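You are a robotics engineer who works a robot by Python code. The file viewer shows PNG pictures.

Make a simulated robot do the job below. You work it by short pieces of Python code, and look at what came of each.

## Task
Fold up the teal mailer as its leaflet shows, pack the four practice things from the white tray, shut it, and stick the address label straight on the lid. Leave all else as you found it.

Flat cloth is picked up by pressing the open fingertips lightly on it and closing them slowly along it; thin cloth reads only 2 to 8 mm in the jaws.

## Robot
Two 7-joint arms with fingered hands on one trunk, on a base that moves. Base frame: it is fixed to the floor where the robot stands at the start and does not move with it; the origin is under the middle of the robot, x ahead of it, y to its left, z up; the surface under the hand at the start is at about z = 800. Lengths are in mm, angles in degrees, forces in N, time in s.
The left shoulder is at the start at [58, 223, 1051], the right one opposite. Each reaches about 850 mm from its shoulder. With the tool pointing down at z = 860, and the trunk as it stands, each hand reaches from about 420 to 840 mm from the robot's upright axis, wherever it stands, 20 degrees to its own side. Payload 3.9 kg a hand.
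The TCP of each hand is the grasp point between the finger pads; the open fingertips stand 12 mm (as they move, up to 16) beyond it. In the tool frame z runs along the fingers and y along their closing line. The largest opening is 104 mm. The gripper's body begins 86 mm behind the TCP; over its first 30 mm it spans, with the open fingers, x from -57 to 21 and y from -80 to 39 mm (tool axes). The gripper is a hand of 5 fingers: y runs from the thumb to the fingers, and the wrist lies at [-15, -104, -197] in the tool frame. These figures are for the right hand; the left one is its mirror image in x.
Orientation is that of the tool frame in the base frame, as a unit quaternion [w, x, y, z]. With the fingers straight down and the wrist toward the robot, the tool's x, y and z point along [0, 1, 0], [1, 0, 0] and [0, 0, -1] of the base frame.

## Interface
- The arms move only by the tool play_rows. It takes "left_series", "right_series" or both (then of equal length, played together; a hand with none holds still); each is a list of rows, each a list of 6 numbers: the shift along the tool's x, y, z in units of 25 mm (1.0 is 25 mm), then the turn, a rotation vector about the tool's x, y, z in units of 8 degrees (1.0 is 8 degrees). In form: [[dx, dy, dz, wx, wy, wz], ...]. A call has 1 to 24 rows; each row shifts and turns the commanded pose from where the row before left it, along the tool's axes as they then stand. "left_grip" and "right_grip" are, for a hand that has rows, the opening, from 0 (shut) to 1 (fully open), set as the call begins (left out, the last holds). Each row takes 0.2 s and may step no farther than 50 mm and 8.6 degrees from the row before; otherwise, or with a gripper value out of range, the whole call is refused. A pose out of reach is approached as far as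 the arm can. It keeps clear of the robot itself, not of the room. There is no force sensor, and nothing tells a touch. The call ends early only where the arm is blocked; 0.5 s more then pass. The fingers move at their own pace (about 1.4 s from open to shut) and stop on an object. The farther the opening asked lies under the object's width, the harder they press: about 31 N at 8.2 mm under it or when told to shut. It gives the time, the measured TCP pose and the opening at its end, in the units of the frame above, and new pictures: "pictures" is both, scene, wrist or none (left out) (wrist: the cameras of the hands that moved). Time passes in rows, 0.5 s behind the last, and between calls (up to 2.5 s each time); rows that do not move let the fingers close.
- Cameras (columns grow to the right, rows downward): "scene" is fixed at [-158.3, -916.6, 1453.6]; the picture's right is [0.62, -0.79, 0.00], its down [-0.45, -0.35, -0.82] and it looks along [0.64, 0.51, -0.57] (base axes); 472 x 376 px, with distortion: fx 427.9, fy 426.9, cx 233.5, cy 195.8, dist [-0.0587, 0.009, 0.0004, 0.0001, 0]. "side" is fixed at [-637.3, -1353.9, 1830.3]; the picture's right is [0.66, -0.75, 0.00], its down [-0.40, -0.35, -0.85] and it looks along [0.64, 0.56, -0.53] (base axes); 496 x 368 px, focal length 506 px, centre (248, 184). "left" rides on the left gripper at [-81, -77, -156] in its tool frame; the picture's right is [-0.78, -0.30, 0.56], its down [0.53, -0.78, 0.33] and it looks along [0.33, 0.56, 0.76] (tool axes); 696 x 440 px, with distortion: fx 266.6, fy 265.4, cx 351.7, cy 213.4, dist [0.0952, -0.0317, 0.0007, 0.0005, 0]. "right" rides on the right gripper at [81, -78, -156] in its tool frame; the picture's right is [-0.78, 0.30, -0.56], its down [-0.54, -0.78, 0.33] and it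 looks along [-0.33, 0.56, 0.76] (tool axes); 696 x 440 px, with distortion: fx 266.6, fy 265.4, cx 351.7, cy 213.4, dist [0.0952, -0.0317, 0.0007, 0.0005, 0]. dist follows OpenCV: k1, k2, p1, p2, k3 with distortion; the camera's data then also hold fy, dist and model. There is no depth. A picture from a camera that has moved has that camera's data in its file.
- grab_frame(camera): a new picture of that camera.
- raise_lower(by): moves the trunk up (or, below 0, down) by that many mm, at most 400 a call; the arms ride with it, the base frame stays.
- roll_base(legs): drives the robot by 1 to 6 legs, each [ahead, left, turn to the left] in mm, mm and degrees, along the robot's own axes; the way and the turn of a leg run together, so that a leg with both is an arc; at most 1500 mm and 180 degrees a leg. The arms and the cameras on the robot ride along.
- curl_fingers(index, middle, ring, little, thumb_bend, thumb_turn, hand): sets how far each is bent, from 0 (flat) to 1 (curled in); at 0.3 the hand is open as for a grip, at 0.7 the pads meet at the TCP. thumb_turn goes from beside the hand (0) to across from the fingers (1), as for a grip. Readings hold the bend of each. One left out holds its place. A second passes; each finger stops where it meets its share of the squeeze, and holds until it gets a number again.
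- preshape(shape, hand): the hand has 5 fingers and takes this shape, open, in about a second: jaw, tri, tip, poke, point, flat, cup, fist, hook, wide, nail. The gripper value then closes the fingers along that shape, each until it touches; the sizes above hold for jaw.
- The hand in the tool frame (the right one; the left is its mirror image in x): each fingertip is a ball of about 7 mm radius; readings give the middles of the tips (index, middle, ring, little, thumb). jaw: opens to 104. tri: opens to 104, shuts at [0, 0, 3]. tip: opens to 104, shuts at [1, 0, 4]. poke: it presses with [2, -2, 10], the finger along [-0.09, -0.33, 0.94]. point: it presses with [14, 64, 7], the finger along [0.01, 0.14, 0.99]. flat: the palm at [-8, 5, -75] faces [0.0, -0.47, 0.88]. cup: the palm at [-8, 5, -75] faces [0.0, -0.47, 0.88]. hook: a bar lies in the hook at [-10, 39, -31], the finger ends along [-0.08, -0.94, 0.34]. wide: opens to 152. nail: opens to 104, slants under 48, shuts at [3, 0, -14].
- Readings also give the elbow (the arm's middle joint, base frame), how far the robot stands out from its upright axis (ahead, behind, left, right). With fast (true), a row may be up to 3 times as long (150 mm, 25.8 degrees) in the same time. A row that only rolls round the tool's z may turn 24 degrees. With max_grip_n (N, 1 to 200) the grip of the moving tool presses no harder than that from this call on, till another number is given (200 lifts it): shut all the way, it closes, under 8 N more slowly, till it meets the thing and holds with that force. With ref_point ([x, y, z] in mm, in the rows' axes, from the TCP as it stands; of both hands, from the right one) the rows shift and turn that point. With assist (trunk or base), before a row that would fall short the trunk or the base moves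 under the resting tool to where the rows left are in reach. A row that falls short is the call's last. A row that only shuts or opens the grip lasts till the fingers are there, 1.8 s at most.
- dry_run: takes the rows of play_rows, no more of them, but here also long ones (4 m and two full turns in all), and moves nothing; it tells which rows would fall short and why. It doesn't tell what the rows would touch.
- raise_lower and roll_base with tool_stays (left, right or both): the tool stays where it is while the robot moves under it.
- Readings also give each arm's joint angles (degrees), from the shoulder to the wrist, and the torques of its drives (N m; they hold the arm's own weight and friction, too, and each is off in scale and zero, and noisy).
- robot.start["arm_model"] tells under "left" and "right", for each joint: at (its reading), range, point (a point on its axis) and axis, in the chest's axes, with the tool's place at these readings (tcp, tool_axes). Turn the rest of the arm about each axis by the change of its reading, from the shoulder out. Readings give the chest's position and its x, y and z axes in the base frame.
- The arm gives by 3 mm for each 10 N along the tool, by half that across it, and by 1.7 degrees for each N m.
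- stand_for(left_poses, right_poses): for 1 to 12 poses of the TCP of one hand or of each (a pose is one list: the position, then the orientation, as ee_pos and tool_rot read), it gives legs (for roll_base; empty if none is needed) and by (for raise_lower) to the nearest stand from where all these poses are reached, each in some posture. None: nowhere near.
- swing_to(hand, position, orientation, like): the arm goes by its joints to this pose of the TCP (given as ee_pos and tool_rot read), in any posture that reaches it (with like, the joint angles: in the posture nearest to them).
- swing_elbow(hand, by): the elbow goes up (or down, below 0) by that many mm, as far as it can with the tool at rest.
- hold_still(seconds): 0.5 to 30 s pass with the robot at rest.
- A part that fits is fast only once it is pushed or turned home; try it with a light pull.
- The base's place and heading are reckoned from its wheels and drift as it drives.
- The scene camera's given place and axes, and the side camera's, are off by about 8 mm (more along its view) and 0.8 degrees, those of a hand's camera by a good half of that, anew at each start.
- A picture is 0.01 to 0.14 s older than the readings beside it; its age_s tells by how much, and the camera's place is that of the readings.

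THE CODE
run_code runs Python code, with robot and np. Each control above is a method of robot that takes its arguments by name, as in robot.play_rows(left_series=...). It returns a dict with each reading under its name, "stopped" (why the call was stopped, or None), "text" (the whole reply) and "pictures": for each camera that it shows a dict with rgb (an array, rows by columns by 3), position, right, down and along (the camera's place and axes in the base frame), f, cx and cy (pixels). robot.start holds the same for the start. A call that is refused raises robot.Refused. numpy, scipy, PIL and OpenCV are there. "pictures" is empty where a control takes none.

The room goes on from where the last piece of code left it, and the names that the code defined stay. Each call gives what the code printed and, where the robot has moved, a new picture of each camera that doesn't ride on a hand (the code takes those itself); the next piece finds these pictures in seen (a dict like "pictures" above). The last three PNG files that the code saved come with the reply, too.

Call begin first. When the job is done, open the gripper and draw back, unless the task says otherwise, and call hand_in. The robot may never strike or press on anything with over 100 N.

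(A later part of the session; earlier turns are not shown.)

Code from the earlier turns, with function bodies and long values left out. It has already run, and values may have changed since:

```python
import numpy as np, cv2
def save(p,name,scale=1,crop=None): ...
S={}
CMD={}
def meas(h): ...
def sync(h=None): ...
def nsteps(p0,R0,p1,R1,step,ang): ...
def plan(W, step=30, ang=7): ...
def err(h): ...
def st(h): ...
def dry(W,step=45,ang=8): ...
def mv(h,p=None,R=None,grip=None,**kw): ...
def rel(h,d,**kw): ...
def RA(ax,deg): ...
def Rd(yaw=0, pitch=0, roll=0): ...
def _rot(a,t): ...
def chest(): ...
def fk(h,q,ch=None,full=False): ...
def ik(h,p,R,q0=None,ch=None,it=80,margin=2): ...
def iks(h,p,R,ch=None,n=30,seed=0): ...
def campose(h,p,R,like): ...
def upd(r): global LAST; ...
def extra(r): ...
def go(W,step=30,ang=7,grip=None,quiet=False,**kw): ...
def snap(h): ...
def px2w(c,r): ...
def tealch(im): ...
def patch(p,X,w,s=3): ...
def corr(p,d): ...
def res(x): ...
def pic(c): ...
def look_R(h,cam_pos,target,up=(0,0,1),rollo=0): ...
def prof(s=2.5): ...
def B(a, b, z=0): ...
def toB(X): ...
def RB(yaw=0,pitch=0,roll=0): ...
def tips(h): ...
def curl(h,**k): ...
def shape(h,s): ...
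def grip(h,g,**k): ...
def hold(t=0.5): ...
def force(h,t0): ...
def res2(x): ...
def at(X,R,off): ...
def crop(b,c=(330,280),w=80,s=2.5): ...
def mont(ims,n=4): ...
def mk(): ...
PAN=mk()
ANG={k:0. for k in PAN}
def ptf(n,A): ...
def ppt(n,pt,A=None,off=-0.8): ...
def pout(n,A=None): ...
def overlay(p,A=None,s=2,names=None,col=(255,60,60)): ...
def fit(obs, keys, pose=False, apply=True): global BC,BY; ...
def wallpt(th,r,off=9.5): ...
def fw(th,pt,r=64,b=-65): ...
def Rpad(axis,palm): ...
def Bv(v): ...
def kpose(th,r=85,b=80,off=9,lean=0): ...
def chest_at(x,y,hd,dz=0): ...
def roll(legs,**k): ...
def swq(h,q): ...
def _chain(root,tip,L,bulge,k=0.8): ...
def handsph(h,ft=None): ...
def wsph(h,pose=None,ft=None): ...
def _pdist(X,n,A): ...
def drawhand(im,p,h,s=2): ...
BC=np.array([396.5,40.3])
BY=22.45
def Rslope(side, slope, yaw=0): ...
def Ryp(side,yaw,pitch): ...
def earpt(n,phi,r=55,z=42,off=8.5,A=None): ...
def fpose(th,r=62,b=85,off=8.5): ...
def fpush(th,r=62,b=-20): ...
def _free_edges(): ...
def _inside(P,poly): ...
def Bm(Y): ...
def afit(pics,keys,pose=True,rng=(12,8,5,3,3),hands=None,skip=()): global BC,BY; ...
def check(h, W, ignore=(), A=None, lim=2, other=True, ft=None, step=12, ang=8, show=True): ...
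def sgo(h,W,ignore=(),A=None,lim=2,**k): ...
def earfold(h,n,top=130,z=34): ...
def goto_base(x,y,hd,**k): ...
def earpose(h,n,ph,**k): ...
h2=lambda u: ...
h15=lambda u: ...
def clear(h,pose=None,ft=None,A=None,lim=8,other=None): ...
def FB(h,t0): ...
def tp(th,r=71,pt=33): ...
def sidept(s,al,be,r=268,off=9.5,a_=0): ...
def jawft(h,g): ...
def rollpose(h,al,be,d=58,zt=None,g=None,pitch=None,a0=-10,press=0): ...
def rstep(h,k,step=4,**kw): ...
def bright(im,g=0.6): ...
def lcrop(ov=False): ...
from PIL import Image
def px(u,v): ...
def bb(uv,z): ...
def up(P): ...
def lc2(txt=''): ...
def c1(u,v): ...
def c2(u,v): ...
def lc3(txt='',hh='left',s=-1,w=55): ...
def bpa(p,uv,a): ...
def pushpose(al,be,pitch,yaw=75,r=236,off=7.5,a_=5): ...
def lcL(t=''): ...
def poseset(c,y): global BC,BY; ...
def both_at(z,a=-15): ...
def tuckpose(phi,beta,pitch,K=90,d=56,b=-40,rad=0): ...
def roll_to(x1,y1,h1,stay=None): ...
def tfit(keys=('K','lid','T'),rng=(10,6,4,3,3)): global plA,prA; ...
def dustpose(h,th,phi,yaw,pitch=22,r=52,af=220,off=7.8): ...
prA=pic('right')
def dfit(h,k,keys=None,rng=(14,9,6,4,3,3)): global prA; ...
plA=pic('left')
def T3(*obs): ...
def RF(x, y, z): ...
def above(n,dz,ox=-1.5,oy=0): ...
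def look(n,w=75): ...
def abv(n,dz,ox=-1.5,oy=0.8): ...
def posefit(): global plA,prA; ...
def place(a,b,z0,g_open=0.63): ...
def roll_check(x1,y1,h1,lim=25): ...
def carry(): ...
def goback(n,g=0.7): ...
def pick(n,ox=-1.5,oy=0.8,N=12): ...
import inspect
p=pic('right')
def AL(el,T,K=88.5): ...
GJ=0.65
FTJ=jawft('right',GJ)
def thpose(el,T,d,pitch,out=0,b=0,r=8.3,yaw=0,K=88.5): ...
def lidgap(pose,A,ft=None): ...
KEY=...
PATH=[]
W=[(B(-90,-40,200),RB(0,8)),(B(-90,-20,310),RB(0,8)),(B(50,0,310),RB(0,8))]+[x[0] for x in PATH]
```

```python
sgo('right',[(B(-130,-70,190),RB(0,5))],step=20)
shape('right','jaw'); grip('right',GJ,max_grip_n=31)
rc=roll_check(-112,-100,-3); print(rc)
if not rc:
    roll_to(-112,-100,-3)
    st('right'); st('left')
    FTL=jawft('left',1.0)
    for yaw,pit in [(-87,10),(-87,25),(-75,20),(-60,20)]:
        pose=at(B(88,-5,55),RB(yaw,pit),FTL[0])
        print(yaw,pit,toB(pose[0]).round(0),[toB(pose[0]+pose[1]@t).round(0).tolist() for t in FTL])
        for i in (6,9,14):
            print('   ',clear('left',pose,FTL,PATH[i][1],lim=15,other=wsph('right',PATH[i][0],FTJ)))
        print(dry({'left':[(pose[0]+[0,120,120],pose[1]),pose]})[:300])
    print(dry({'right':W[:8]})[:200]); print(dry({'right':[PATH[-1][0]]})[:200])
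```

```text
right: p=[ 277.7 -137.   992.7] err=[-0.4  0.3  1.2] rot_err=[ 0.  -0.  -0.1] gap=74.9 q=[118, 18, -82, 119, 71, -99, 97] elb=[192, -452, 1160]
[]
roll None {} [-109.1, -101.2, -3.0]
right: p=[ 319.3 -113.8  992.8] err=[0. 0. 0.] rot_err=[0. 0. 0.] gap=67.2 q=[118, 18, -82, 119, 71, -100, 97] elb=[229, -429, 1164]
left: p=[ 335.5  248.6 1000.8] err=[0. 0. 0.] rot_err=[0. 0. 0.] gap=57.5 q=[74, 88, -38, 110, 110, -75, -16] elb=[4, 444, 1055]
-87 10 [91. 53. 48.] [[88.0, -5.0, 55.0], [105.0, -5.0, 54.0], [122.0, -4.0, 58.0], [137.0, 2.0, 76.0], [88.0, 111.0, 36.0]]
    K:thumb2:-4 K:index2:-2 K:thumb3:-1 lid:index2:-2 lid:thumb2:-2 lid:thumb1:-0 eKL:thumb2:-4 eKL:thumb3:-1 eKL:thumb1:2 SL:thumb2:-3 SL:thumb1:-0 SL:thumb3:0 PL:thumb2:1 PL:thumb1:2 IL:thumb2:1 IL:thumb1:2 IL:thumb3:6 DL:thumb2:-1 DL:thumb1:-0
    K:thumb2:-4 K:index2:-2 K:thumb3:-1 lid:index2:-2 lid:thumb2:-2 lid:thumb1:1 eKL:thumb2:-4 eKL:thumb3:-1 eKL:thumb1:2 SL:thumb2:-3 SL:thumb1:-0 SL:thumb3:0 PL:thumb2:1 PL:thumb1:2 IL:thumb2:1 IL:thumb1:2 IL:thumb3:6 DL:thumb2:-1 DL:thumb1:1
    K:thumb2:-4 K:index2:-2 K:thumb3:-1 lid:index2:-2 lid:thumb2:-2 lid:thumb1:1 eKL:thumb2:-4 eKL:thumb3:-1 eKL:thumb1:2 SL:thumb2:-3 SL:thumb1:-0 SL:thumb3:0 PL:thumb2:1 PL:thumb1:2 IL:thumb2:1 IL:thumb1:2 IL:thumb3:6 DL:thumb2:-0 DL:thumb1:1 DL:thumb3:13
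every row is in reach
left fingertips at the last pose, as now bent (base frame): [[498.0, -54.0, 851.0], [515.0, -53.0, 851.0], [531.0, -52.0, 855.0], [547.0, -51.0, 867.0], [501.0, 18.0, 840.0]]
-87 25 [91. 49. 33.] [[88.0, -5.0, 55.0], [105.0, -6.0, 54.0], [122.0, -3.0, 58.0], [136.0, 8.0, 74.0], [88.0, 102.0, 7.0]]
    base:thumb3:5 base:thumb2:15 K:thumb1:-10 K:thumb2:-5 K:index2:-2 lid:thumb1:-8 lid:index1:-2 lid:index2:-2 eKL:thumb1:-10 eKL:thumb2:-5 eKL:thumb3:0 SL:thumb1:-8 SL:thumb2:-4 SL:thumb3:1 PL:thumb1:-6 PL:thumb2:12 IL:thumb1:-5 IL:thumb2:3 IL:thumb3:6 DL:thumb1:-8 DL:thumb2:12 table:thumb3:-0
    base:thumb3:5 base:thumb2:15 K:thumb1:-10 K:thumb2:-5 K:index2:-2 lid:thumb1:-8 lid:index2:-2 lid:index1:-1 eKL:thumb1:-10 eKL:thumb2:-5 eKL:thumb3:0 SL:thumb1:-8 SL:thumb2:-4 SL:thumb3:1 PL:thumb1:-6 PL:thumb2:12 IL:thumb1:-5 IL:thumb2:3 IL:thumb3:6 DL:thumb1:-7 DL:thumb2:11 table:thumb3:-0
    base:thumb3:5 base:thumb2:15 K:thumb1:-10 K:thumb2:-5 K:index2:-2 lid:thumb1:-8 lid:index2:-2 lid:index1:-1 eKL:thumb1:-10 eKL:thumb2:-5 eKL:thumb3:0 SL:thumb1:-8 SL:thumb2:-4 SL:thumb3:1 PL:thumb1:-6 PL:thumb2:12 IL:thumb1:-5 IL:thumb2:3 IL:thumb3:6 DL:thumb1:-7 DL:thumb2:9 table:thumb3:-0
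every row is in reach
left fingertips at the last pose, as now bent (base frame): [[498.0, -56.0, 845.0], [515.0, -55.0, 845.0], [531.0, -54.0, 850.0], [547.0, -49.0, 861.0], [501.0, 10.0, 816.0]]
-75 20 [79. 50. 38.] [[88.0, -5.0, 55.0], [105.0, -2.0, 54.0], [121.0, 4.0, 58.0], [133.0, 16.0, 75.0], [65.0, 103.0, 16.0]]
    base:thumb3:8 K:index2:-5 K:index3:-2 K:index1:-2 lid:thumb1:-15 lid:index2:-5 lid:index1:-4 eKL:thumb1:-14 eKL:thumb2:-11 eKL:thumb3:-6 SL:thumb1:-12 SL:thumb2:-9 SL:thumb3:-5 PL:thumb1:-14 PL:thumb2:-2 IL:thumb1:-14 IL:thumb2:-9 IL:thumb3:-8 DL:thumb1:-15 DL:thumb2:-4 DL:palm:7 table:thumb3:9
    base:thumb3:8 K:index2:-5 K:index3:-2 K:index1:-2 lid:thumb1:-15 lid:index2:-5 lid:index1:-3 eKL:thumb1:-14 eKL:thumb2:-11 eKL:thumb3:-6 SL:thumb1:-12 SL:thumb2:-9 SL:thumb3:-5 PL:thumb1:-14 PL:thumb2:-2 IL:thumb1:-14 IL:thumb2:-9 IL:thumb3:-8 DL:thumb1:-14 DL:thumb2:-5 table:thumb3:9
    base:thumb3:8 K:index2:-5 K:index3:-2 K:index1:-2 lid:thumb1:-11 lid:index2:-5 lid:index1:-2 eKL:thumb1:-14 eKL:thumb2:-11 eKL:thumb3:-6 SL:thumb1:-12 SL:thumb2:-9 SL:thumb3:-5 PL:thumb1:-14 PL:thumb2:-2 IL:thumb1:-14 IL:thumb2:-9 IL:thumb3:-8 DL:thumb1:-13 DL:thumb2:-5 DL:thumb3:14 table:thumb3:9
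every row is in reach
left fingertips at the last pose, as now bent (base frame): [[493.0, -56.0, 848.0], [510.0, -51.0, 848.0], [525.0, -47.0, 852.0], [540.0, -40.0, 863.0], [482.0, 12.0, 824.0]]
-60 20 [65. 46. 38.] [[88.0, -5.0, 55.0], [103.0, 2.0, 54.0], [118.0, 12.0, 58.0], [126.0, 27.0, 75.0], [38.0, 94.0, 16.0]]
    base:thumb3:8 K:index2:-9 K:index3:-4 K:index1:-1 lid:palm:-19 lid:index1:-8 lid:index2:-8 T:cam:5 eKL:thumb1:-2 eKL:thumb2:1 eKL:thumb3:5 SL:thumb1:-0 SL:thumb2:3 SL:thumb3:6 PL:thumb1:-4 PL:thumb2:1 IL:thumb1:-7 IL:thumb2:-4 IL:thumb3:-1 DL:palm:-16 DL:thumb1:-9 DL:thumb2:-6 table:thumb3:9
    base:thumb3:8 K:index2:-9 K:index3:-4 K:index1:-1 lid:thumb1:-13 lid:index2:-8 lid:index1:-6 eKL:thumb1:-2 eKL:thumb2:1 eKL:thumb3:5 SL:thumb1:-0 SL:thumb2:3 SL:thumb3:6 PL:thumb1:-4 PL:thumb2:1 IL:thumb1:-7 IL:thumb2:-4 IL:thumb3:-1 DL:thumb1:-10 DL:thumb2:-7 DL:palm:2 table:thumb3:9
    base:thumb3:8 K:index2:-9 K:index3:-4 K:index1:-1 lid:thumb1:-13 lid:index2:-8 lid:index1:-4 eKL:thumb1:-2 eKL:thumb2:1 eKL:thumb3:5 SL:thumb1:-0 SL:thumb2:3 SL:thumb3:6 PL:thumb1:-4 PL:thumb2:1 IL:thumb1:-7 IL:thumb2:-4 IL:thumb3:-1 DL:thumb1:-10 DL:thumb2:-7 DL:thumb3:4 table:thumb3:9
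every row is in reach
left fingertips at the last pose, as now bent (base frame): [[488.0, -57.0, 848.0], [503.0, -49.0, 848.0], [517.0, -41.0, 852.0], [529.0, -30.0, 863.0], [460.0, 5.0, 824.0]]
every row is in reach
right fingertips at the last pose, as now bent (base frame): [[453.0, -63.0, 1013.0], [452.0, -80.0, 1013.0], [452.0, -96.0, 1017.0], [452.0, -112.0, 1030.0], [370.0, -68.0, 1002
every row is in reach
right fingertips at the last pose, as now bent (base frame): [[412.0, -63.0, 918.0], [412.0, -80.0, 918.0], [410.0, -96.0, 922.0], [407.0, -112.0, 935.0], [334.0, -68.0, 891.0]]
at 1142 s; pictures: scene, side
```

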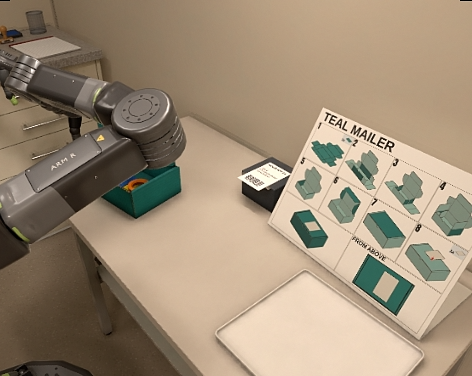

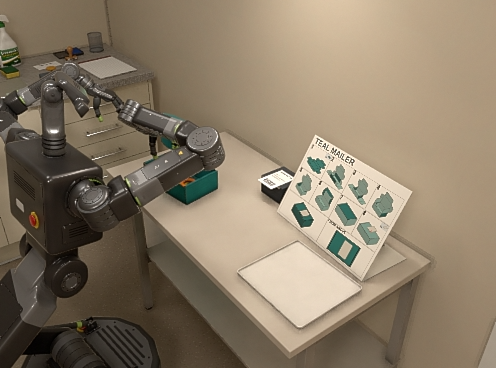

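```python
OBS=(B(-10,215,130),RB(-80,28))
print(toB(OBS[0]+OBS[1]@np.array([-81,-77,-156.])).round(0), (OBS[1]@np.array([.33,.56,.76])).round(2))
sgo('left',[(B(-50,270,190),RB(-60,15)),OBS],step=25)
tfit(('K','lid','T'),rng=(12,8,5,3,3)); print(BC,BY,ANG)
Image.fromarray(overlay(plA)).save('a.png'); Image.fromarray(overlay(prA)).save('b.png')
```

```text
[-114.  340.  232.] [ 0.5 -0.8 -0.4]
left: p=[402.2 144.6 931.2] err=[ 0.5 -1.6 -0.3] rot_err=[-0.1 -0.2 -0.1] gap=57.5 q=[63, 65, -39, 89, 131, -74, -63] elb=[103, 403, 977]
{'K': 89.3, 'lid': 1.1, 'T': 61.8} [408.3 -69.9] -0.28 med 0.52 n 264
[408.3 -69.9] -0.28230244127874754 {'base': 0.0, 'F': 88.8, 'K': 89.25591096749736, 'lid': 1.1118981291083707, 'T': 61.78296113071733, 'eFL': 90, 'eKL': 90, 'SL': 90, 'PL': 92, 'IL': 88, 'DL': 91, 'eFR': 90.51485909607857, 'eKR': 90.71963459017694, 'SR': 90, 'PR': 92, 'IR': 88, 'DR': 90}
at 1144 s; pictures: scene, side, a.png, b.png
```

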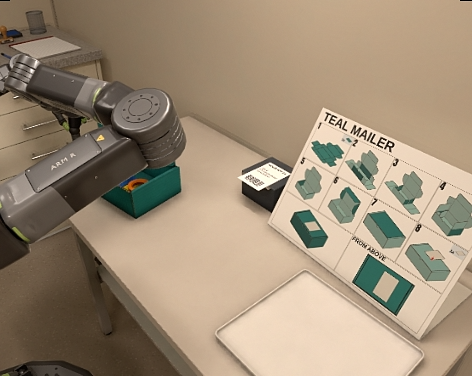

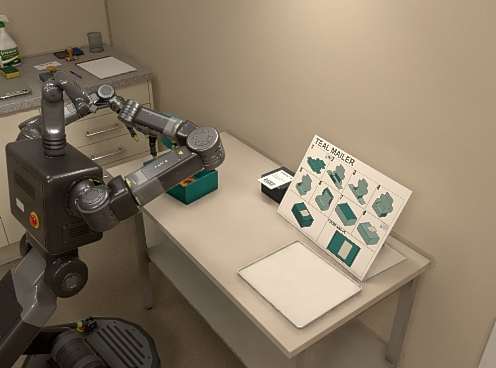

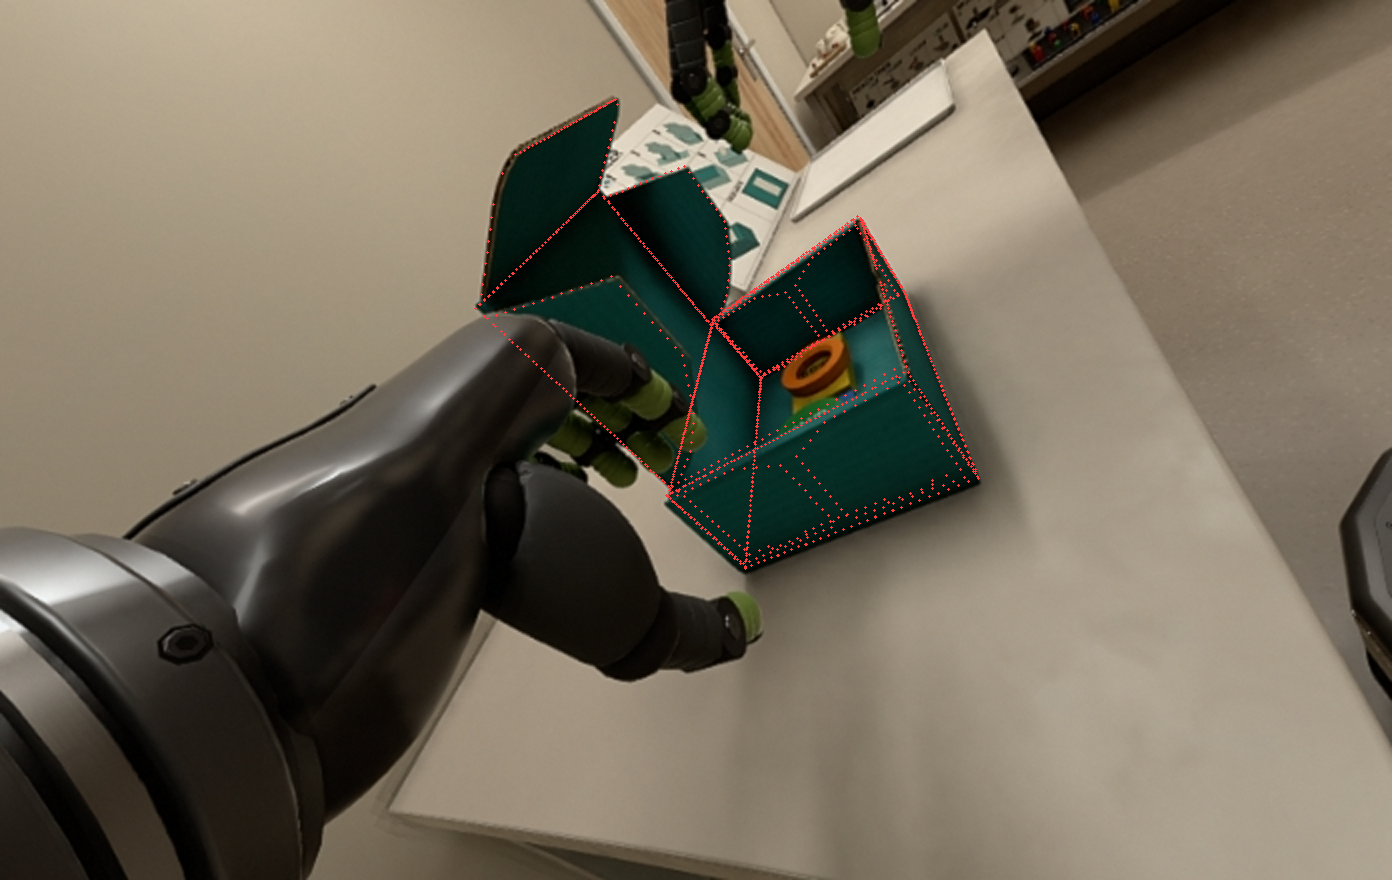

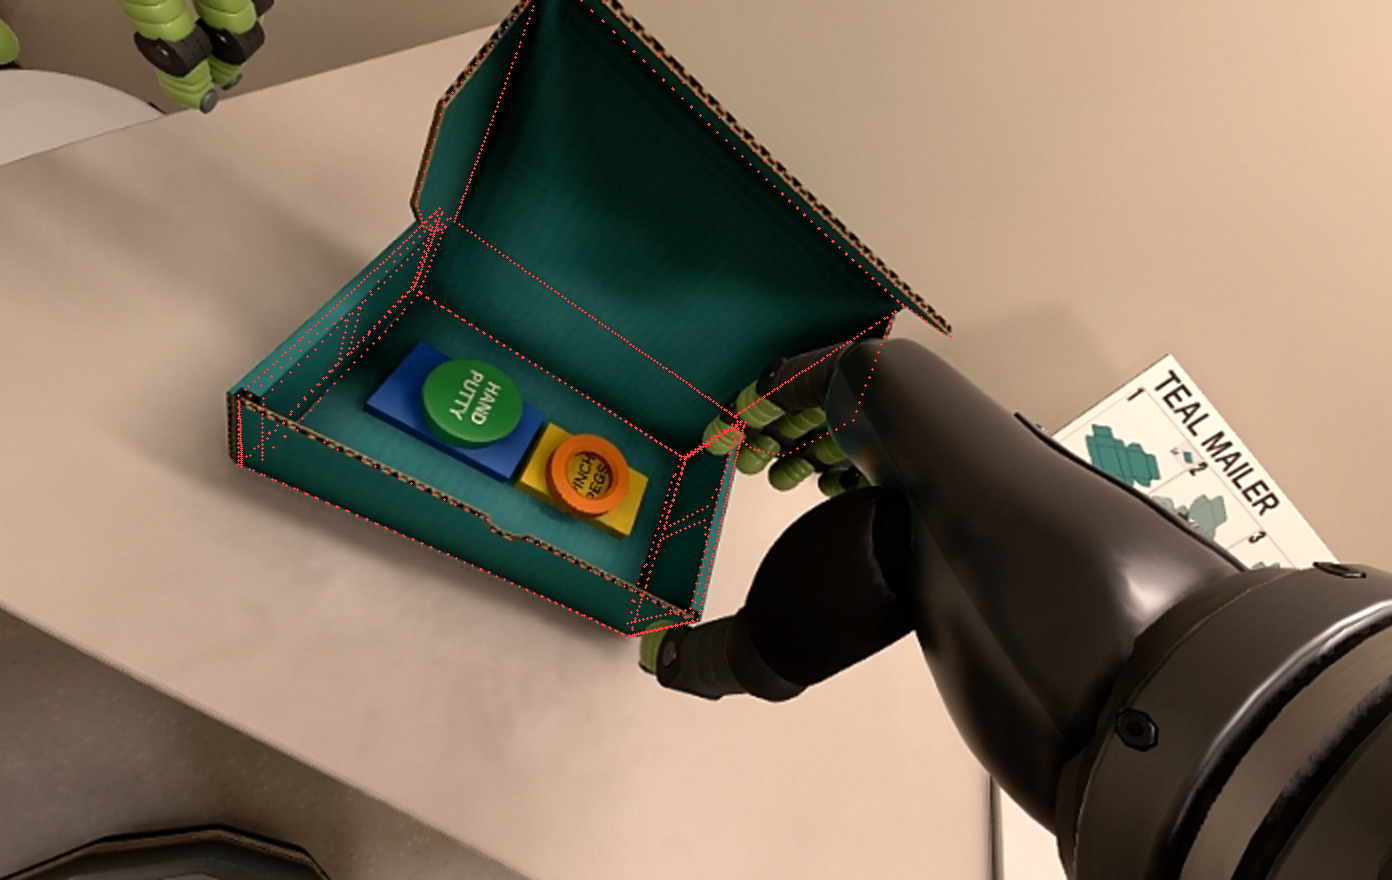

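```python
OBS=(B(10,230,95),RB(-80,22)); sgo('left',[OBS],step=25)
def mkpath(KEY,d0=58,K=89.3):
    P=[]
    for el,T,pi_ in KEY:
        d=d0-8*np.radians((89.5-el)+(T-62)-(pi_-8)); pose,A=thpose(el,T,d,pi_,K=K); P.append((pose,A,d))
    return P
KEY=[(89.5,62,8),(83,69,8),(76,75,8),(70,80,8),(64,84,8),(58,87,9),(52,89,10),(46,92,12),(41,96,14),(37,100,16),(33,103,18),(30,104,19),(27,104,20),(24,103.5,20),(22,103,20)]
PATH=mkpath(KEY)
pre=thpose(89.5,62,58,8,out=12,K=89.3)[0]
sgo('right',[(B(-110,-30,300),RB(0,8)),(B(-30,0,312),RB(0,8)),(B(62,0,305),RB(0,8)),pre],step=25,lim=6)
hold(0.5); tq=np.array(S['right_joint torques'])
def lidshot(n=''):
    global plA,prA
    plA=pic('left'); prA=pic('right')
    save(plA,'a%s.png'%n,2); save(prA,'b%s.png'%n,2)
for i in range(0,4):
    assert go({'right':[PATH[i][0]]},step=6,quiet=True)
    print(KEY[i],force('right',tq).round(1),(meas('right')[0]-PATH[i][0][0]).round(1))
ANG.update(PATH[3][1]); tfit(('lid','T'),rng=(10,6,4,3,3))
Image.fromarray(overlay(plA)).save('a.png'); Image.fromarray(overlay(prA)).save('b.png')
```

```text
left: p=[420.5 159.2 894.4] err=[ 1.  -0.8 -2.1] rot_err=[-0.2  0.   0.1] gap=57.5 q=[66, 62, -44, 84, 126, -76, -64] elb=[118, 392, 975]
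right: p=[ 484.4  -70.7 1080.7] err=[ 0.7 -0.8 -0.5] rot_err=[ 0.   0.2 -0.4] gap=67.2 q=[125, 6, -86, 75, 71, -85, 68] elb=[231, -356, 1195]
(89.5, 62, 8) [-0.2 -0.3  0.8] [-0.3 -0.6 -0.9]
(83, 69, 8) [ 0.4 -0.1  1. ] [-1.  -0.2 -0.8]
(76, 75, 8) [0.3 0.2 1.5] [-1.   0.1  1.9]
(70, 80, 8) [-0.3  0.4  2.5] [-0.7 -0.3 -0. ]
{'lid': 24.7, 'T': 74.4} [410.4 -70.1] 0.29 med 0.53 n 156
at 1154 s; pictures: scene, side, a.png, b.png
```

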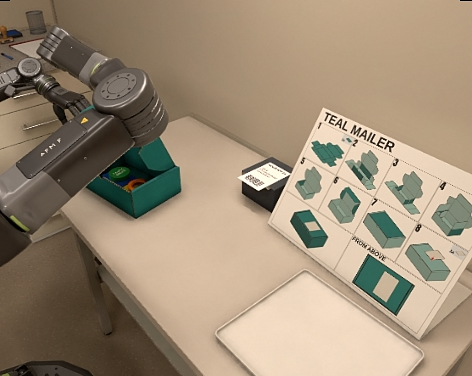

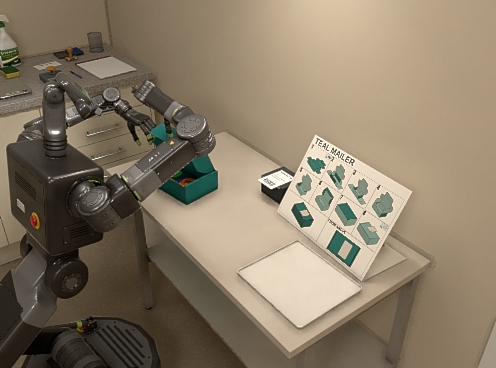

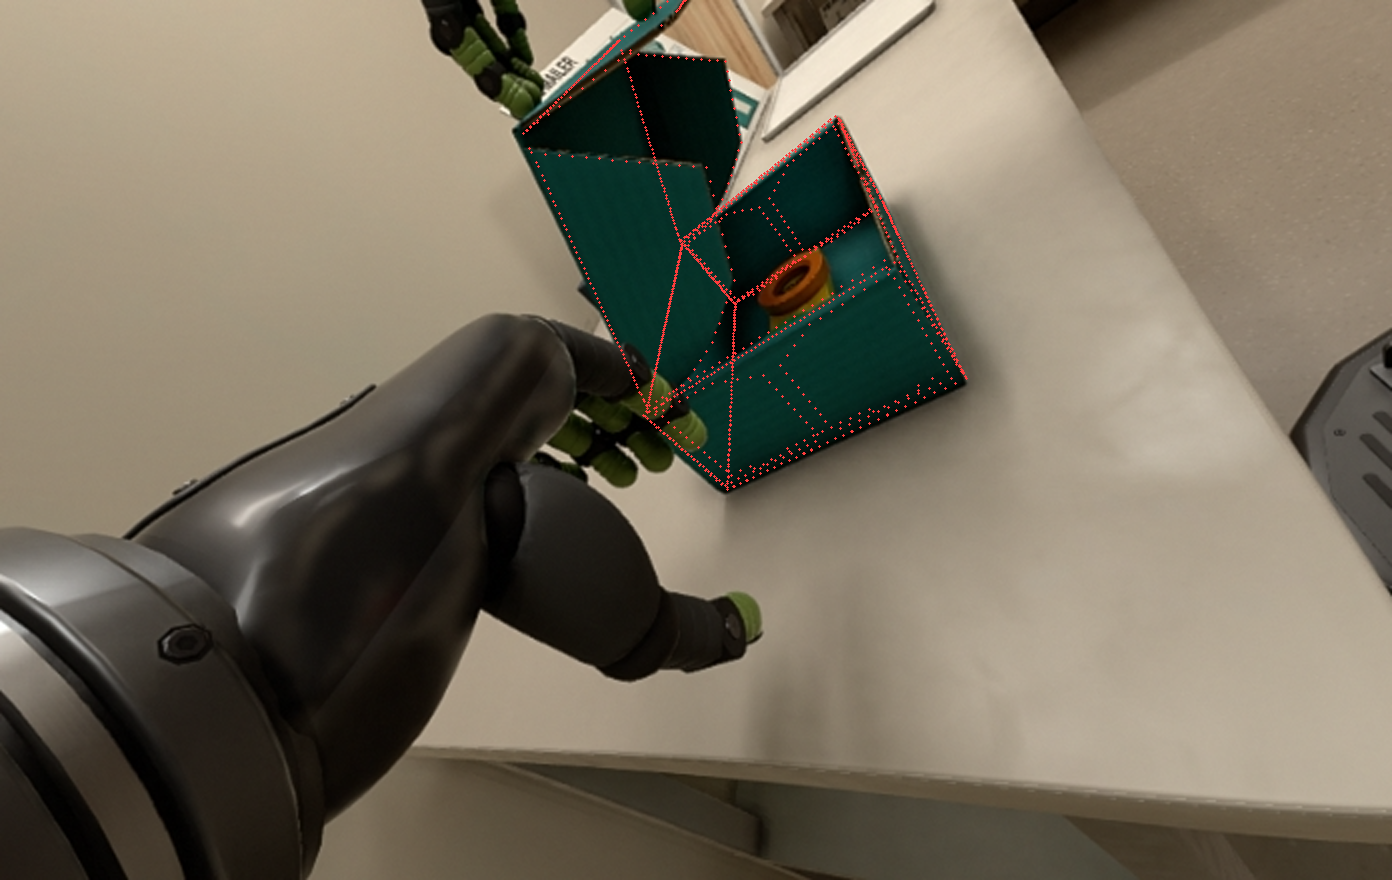

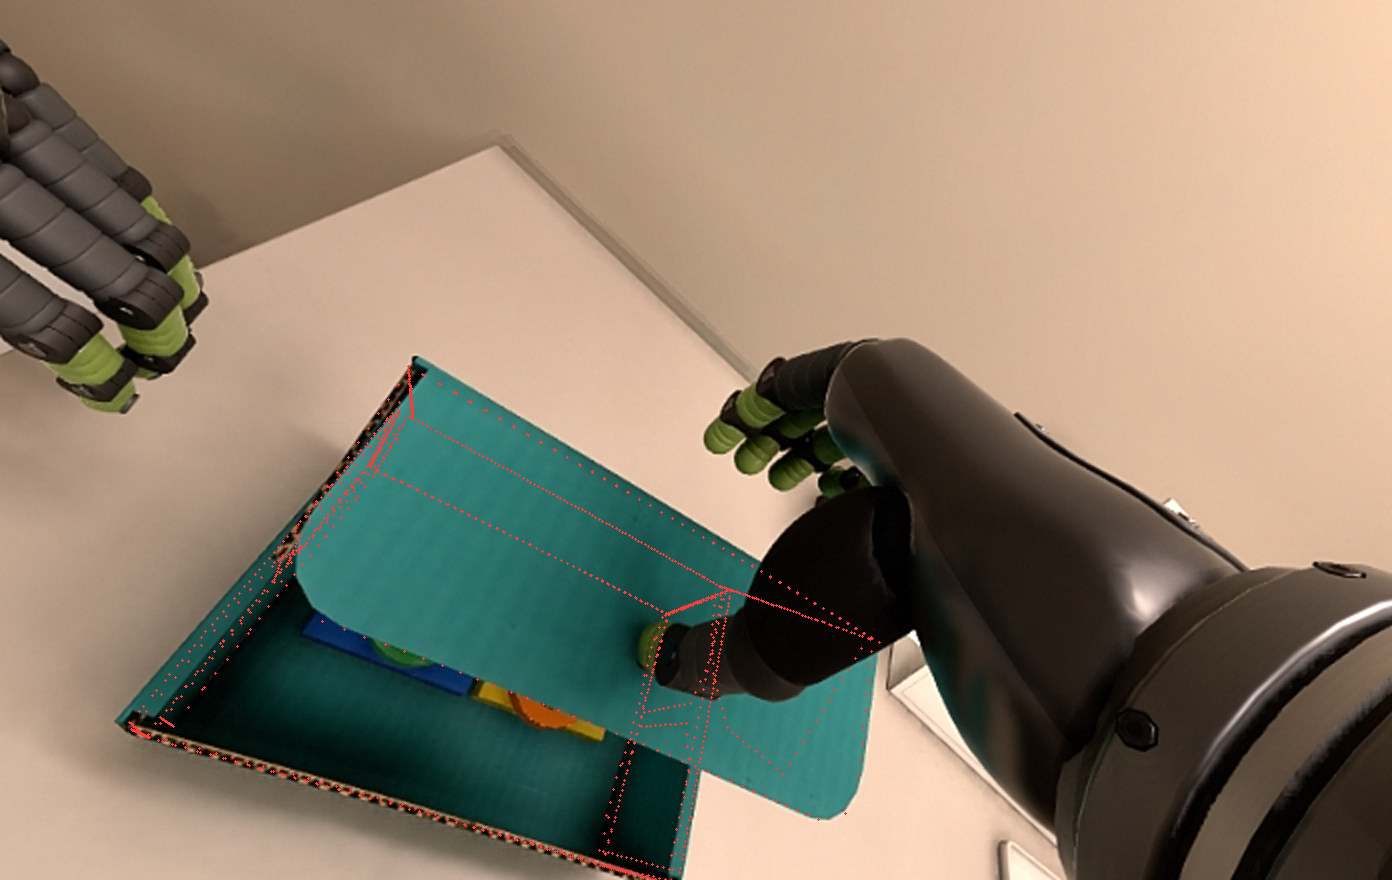

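```python
def thstate():
    X=toB(tips('right')[4]); C=ppt('T',(303,0),ANG,0); u=ppt('T',(304,0),ANG,0)-C; n=ppt('T',(303,0),ANG,-1)-C
    el=180-ANG['K']-ANG['lid']; tip=ppt('T',(374,0),ANG,-0.8); H=ppt('lid',(154,0),ANG,0)
    print('el %.1f T %.1f d %.1f off %.1f'%(el,ANG['T'],(X-C)@u,(X-C)@n),'thumb',X.round(1),'tip',tip.round(1),'tip radius %.1f'%np.linalg.norm(tip-H),'BC',BC.round(1),round(BY,1))
    return el,ANG['T'],(X-C)@u
print(thstate())
BC_ref=np.array(BC); BY_ref=BY
for i in range(4,7):
    assert go({'right':[PATH[i][0]]},step=6,quiet=True)
    print(KEY[i],force('right',tq).round(1),(meas('right')[0]-PATH[i][0][0]).round(1))
ANG.update(AL(48,84,89.3)); tfit(('lid','T'),rng=(10,6,4,3,3)); thstate()
Image.fromarray(overlay(plA)).save('a.png'); Image.fromarray(overlay(prA)).save('b.png')
```

```text
el 66.0 T 74.4 d 45.6 off 10.0 thumb [-29.8   2.  215.5] tip [-53.5   0.  202.7] tip radius 181.2 BC [410.4 -70.1] 0.3
(66.02497053253704, 74.41840145720624, np.float64(45.61443067951411))
(64, 84, 8) [-0.7  1.1  2.4] [-0.8 -0.7 -0. ]
(58, 87, 9) [-0.4  0.8  3. ] [-1.3  0.2 -0.7]
(52, 89, 10) [-0.7  0.1  3. ] [-1.7 -0.7  0.4]
{'lid': 41.6, 'T': 83.5} [408.9 -69.1] -0.15 med 0.56 n 207
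el 49.1 T 83.5 d 44.0 off 10.1 thumb [-61.9  -1.  172.2] tip [-78.9   0.  149.3] tip radius 171.8 BC [408.9 -69.1] -0.1
at 1158 s; pictures: scene, side, a.png, b.png
```

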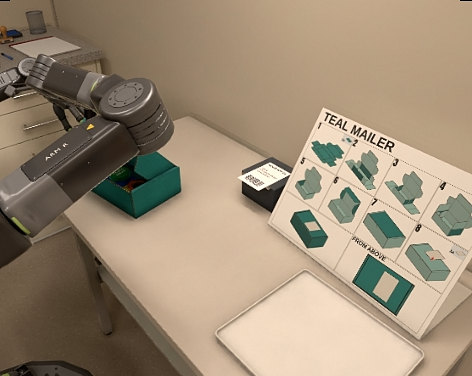

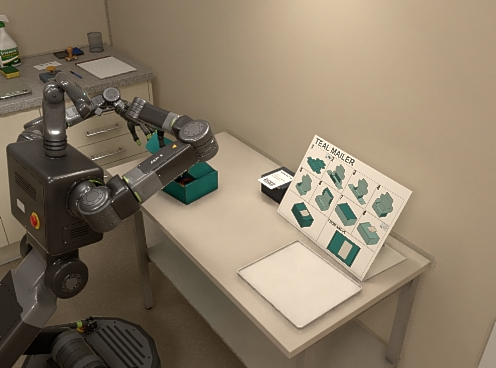

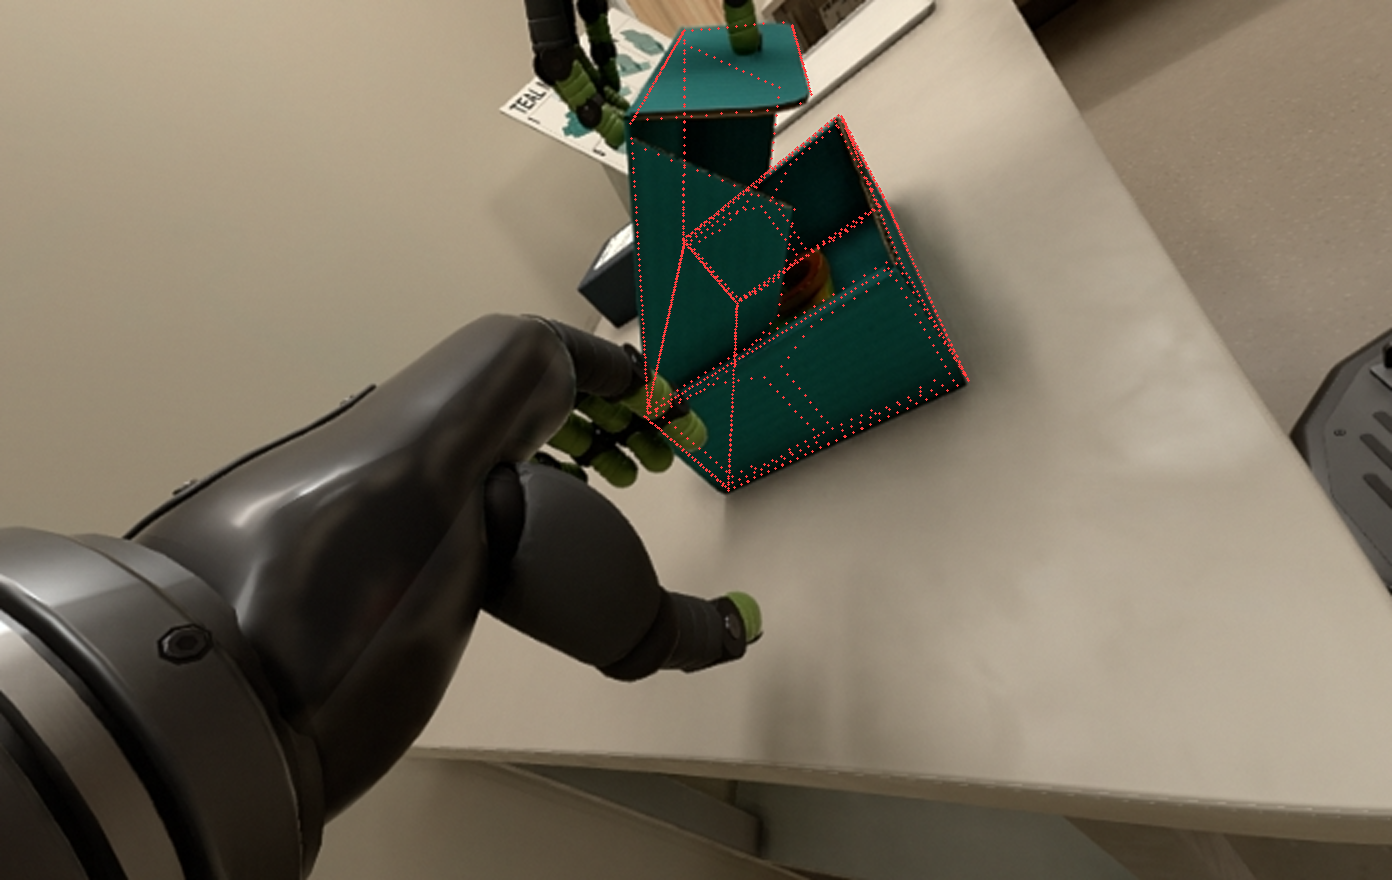

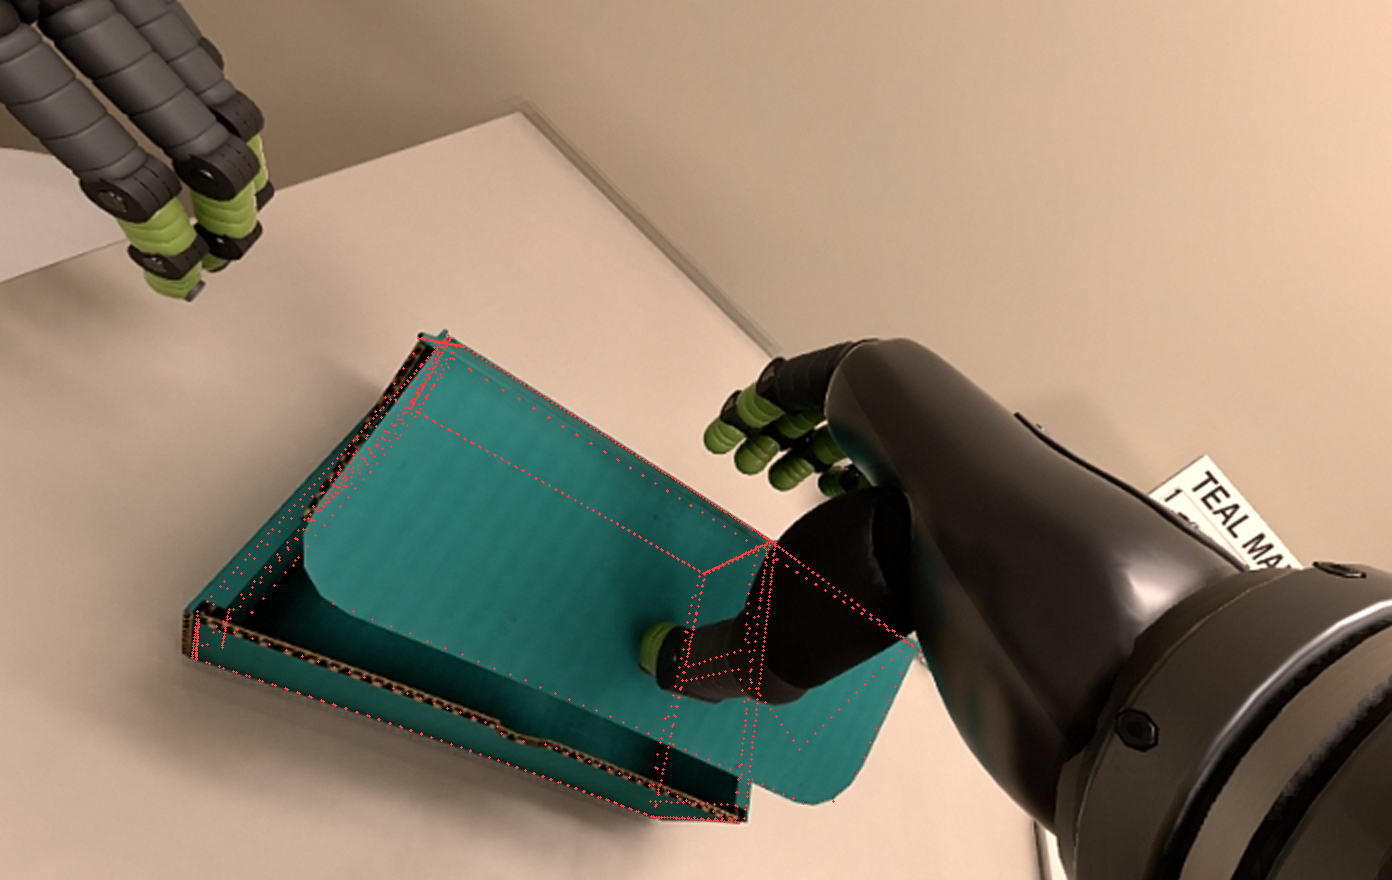

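```python
def run(keys,d0,el0,T0,p0):
    for el,T,pi_ in keys:
        d=d0-6*np.radians((el0-el)+(T-T0)-(pi_-p0)); pose,A=thpose(el,T,d,pi_,r=9.0,K=89.3)
        c=clear('right',pose,FTJ,A,lim=3)
        assert go({'right':[pose]},step=4,quiet=True)
        print(el,T,round(d,1),force('right',tq).round(1),(meas('right')[0]-pose[0]).round(1),lidgap(pose,A)[1][:2],c)
    ANG.update(A)
run([(44,87,12),(40,91,14),(36,96,16)],44,49,83.5,10)
tfit(('lid','T'),rng=(10,6,4,3,3)); thstate()
Image.fromarray(overlay(plA)).save('a.png'); Image.fromarray(overlay(prA)).save('b.png')
```

```text
44 87 43.3 [-1.2 -0.3  3. ] [-1.7 -0.8  0.4] [17.1 17.4] T:thumb3:-0
40 91 42.7 [-1.  -0.3  2.4] [-2.3 -1.1  0.1] [15.3 15.6] T:thumb3:-0
36 96 42.0 [-1.5  0.6  2.1] [-1.6 -0.1 -0.3] [13.7 14. ] T:thumb3:-0
{'lid': 55.5, 'T': 83.1} [418.7 -69.2] -0.1 med 0.51 n 182
el 35.2 T 83.1 d 48.3 off 8.8 thumb [-82.9   0.3 132.3] tip [-92.1   0.  110.1] tip radius 172.3 BC [418.7 -69.2] -0.1
at 1161 s; pictures: scene, side, a.png, b.png
```

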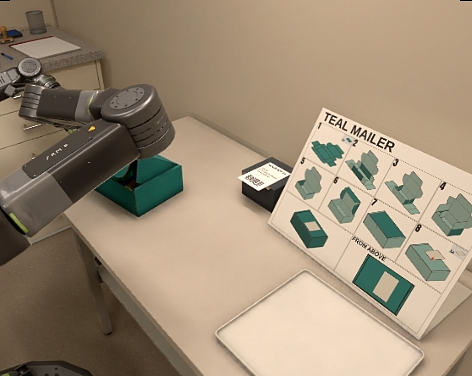

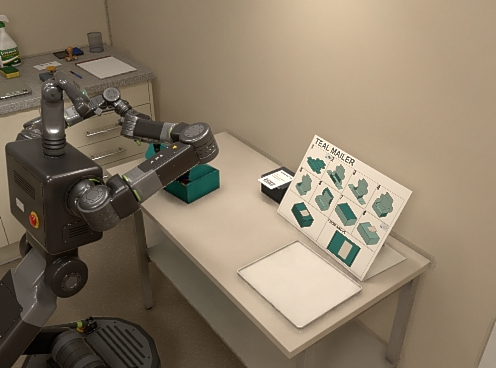

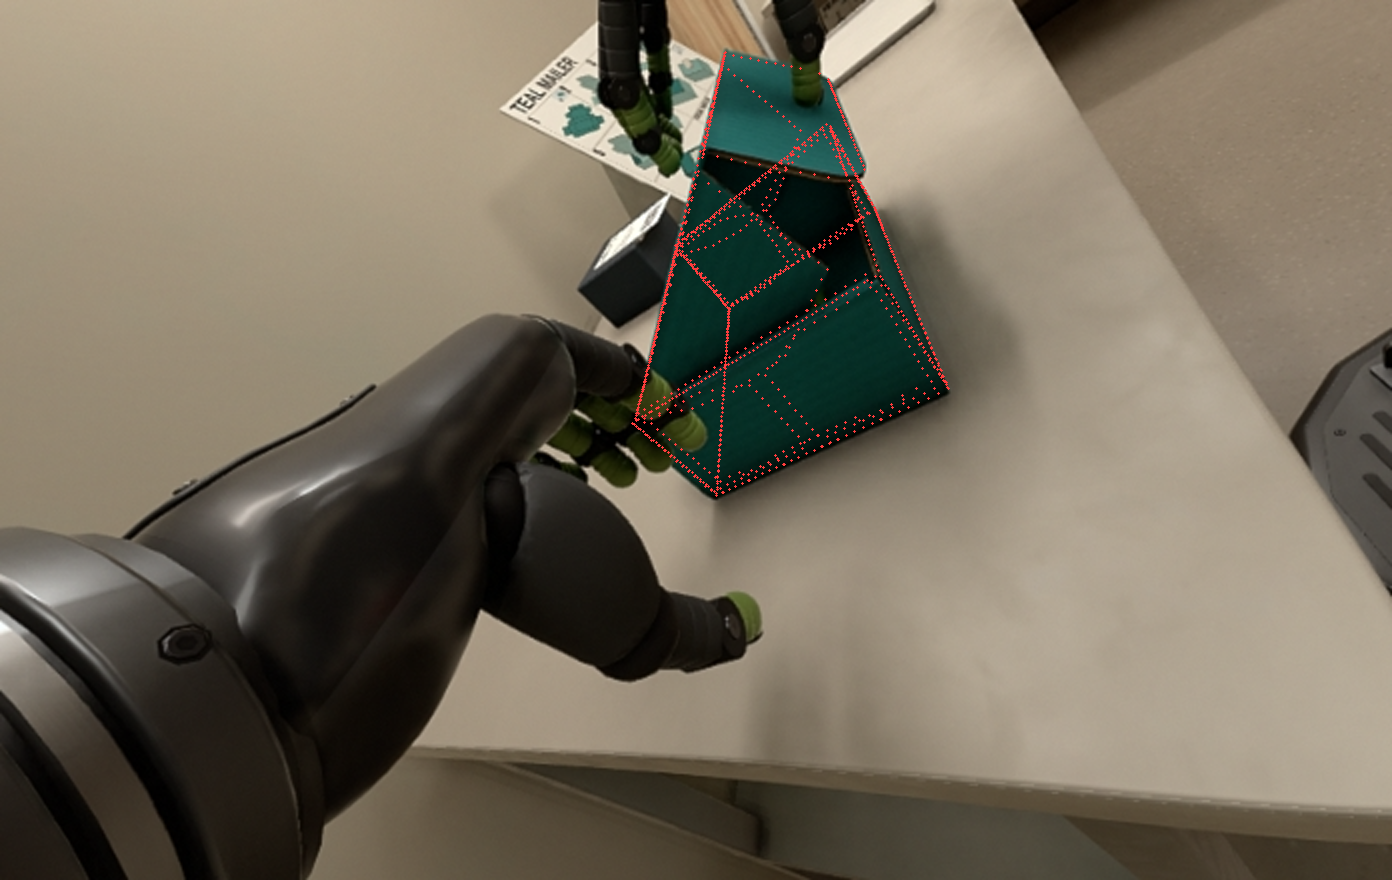

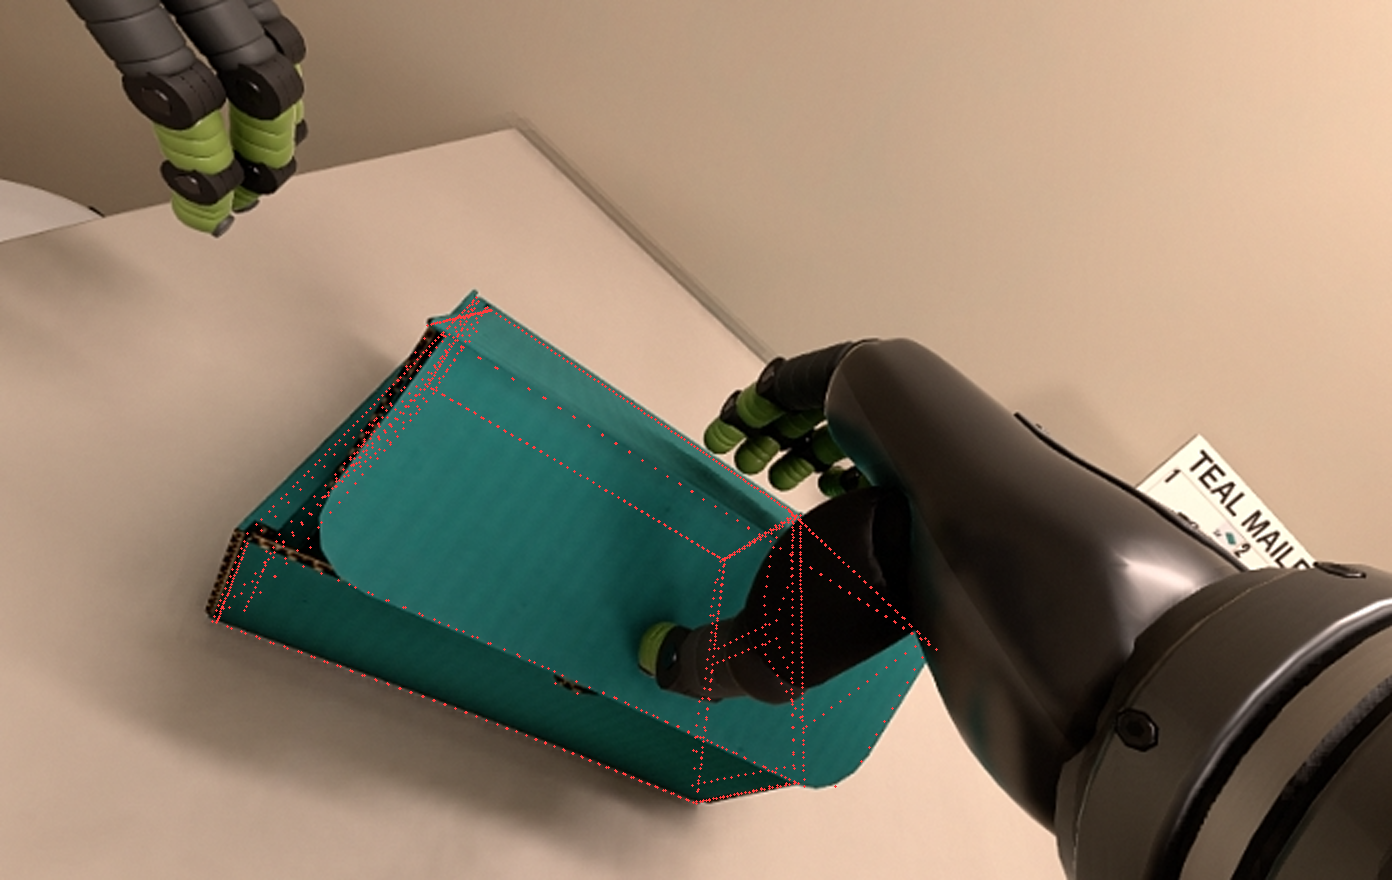

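```python
def bsR(yaw,pit,lean):
    return RA([-np.sin(np.radians(BY)),np.cos(np.radians(BY)),0],lean)@RB(yaw,pit)
for yaw in (-86,-88,-90):
    R=bsR(yaw,10,12); pose=at(B(77.3+0.8+9,-18,60),R,FTL[0])
    print(yaw,toB(pose[0]).round(0),[toB(pose[0]+R@t).round(1).tolist() for t in FTL[[0,4]]],'top dir',(R@[0,0,-1]).round(2))
    print('   ',clear('left',pose,FTL,ANG,lim=10,other=wsph('right')))
    print(dry({'left':[(pose[0]+[20,150,60],pose[1]),pose]})[:200])
import itertools
ol,ll=wsph('left',pose,FTL); orr,lr=wsph('right')
D=np.linalg.norm(ol[:,None,:3]-orr[None,:,:3],axis=2)-ol[:,None,3]-orr[None,:,3]; i,j=np.unravel_index(D.argmin(),D.shape); print(D.min(),ll[i],lr[j])
```

```text
-86 [88. 40. 53.] [[87.1, -18.0, 60.0], [81.1, 97.9, 41.7]] top dir [0.2 0.2 1. ]
    K:thumb3:-5 K:thumb2:-4 K:index3:2 lid:thumb2:-2 lid:index2:3 lid:index3:3 eKL:thumb2:2 eKL:thumb3:3 SL:thumb2:4 SL:thumb3:5 PL:thumb2:5 IL:thumb2:2 IL:thumb3:3 DL:thumb2:1 DL:thumb3:9 DL:thumb1:9
every row is in reach
left fingertips at the last pose, as now bent (base frame): [[505.0, -66.0, 857.0], [522.0, -65.0, 853.0], [538.0, -64.0, 854.0], [556.0, -62.0, 862.0], [504.0, 5.0, 845.0]]
-88 [90. 40. 52.] [[87.1, -18.0, 60.0], [85.0, 97.9, 40.8]] top dir [0.2 0.2 1. ]
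    K:thumb3:-1 K:thumb2:-0 K:index3:2 lid:thumb2:2 lid:index2:4 lid:index3:4 eKL:thumb2:5 eKL:thumb3:6 SL:thumb2:6 SL:thumb3:7 PL:thumb2:8 IL:thumb2:6 IL:thumb3:7 DL:thumb2:5
left hand would fall short: row 3 (row 3: the arm is stretched; short by 4.0 mm and 1.0 degrees; another posture of the arm reaches the last pose; with assist the robot looks for a place from which th
-90 [92. 40. 52.] [[87.1, -18.0, 60.0], [89.0, 97.7, 40.0]] top dir [0.2 0.2 1. ]
    K:index3:2 K:index2:3 K:thumb3:3 lid:index2:4 lid:index3:4 lid:thumb2:6 eKL:thumb2:8 eKL:thumb3:9 SL:thumb2:9 IL:thumb2:10 DL:thumb2:9
left hand would fall short: row 3 (row 3: the arm is stretched; short by 7.0 mm and 1.0 degrees; another posture of the arm reaches the last pose; with assist the robot looks for a place from which th
85.51489687776483 index1 middle2
at 1161 s; pictures: scene, side
```

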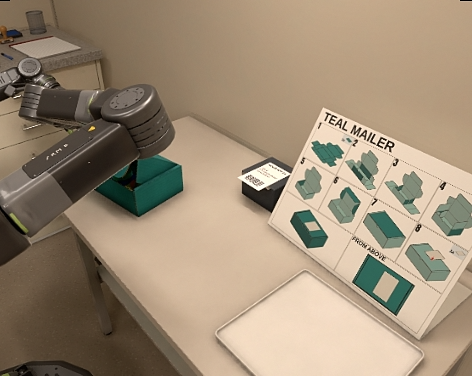

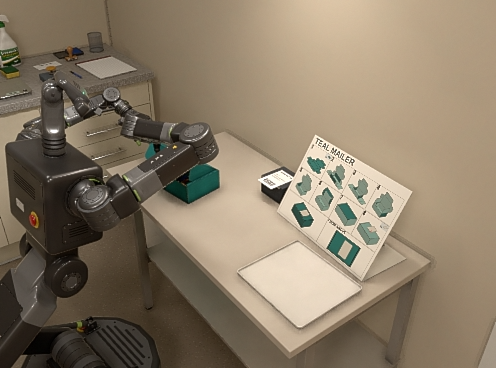

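```python
p_before=meas('right')[0].copy(); cmd_before=CMD['right']
sgo('left',[(B(0,260,130),RB(-80,18))],step=25)
roll_to(-80,-92,-6,'right')
print(meas('right')[0]-p_before, CMD['right'][0]-cmd_before[0]); st('right'); st('left')
tfit(('lid','T'),rng=(8,6,4,3,3)); thstate()
R=bsR(-89,10,11); BSP=at(B(77.3+0.8+8,-18,60),R,FTL[0])
print(dry({'left':[(BSP[0]+[20,150,60],R),(BSP[0]+[18,0,10],R),BSP]})[:200])
Image.fromarray(overlay(plA)).save('a.png'); Image.fromarray(overlay(prA)).save('b.png')
```

```text
left: p=[420.4 189.5 931.2] err=[ 1.3 -1.3 -0.3] rot_err=[-0.  -0.2  0.1] gap=57.5 q=[72, 63, -43, 81, 123, -83, -61] elb=[121, 394, 993]
roll None {} [-84.5, -94.6, -6.1]
[ 1.3  0.2 -1.2] [-0.3  0.1 -1.5]
right: p=[376.4 -68.5 947.3] err=[0. 0. 0.] rot_err=[0. 0. 0.] gap=68.4 q=[118, 9, -95, 118, 54, -92, 105] elb=[256, -379, 1161]
left: p=[465.7 171.6 929.9] err=[0. 0. 0.] rot_err=[0. 0. 0.] gap=57.5 q=[72, 63, -44, 81, 123, -83, -62] elb=[175, 393, 998]
{'lid': 56.6, 'T': 77.7} [424.  -69.1] -0.29 med 0.51 n 167
el 34.1 T 77.7 d 49.8 off 7.5 thumb [-86.8   0.3 131. ] tip [-97.5   0.  111.5] tip radius 177.9 BC [424.  -69.1] -0.3
every row is in reach
left fingertips at the last pose, as now bent (base frame): [[508.0, -66.0, 857.0], [525.0, -66.0, 854.0], [541.0, -66.0, 855.0], [559.0, -65.0, 864.0], [511.0, 5.0, 845.0]]
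at 1164 s; pictures: scene, side, a.png, b.png
```

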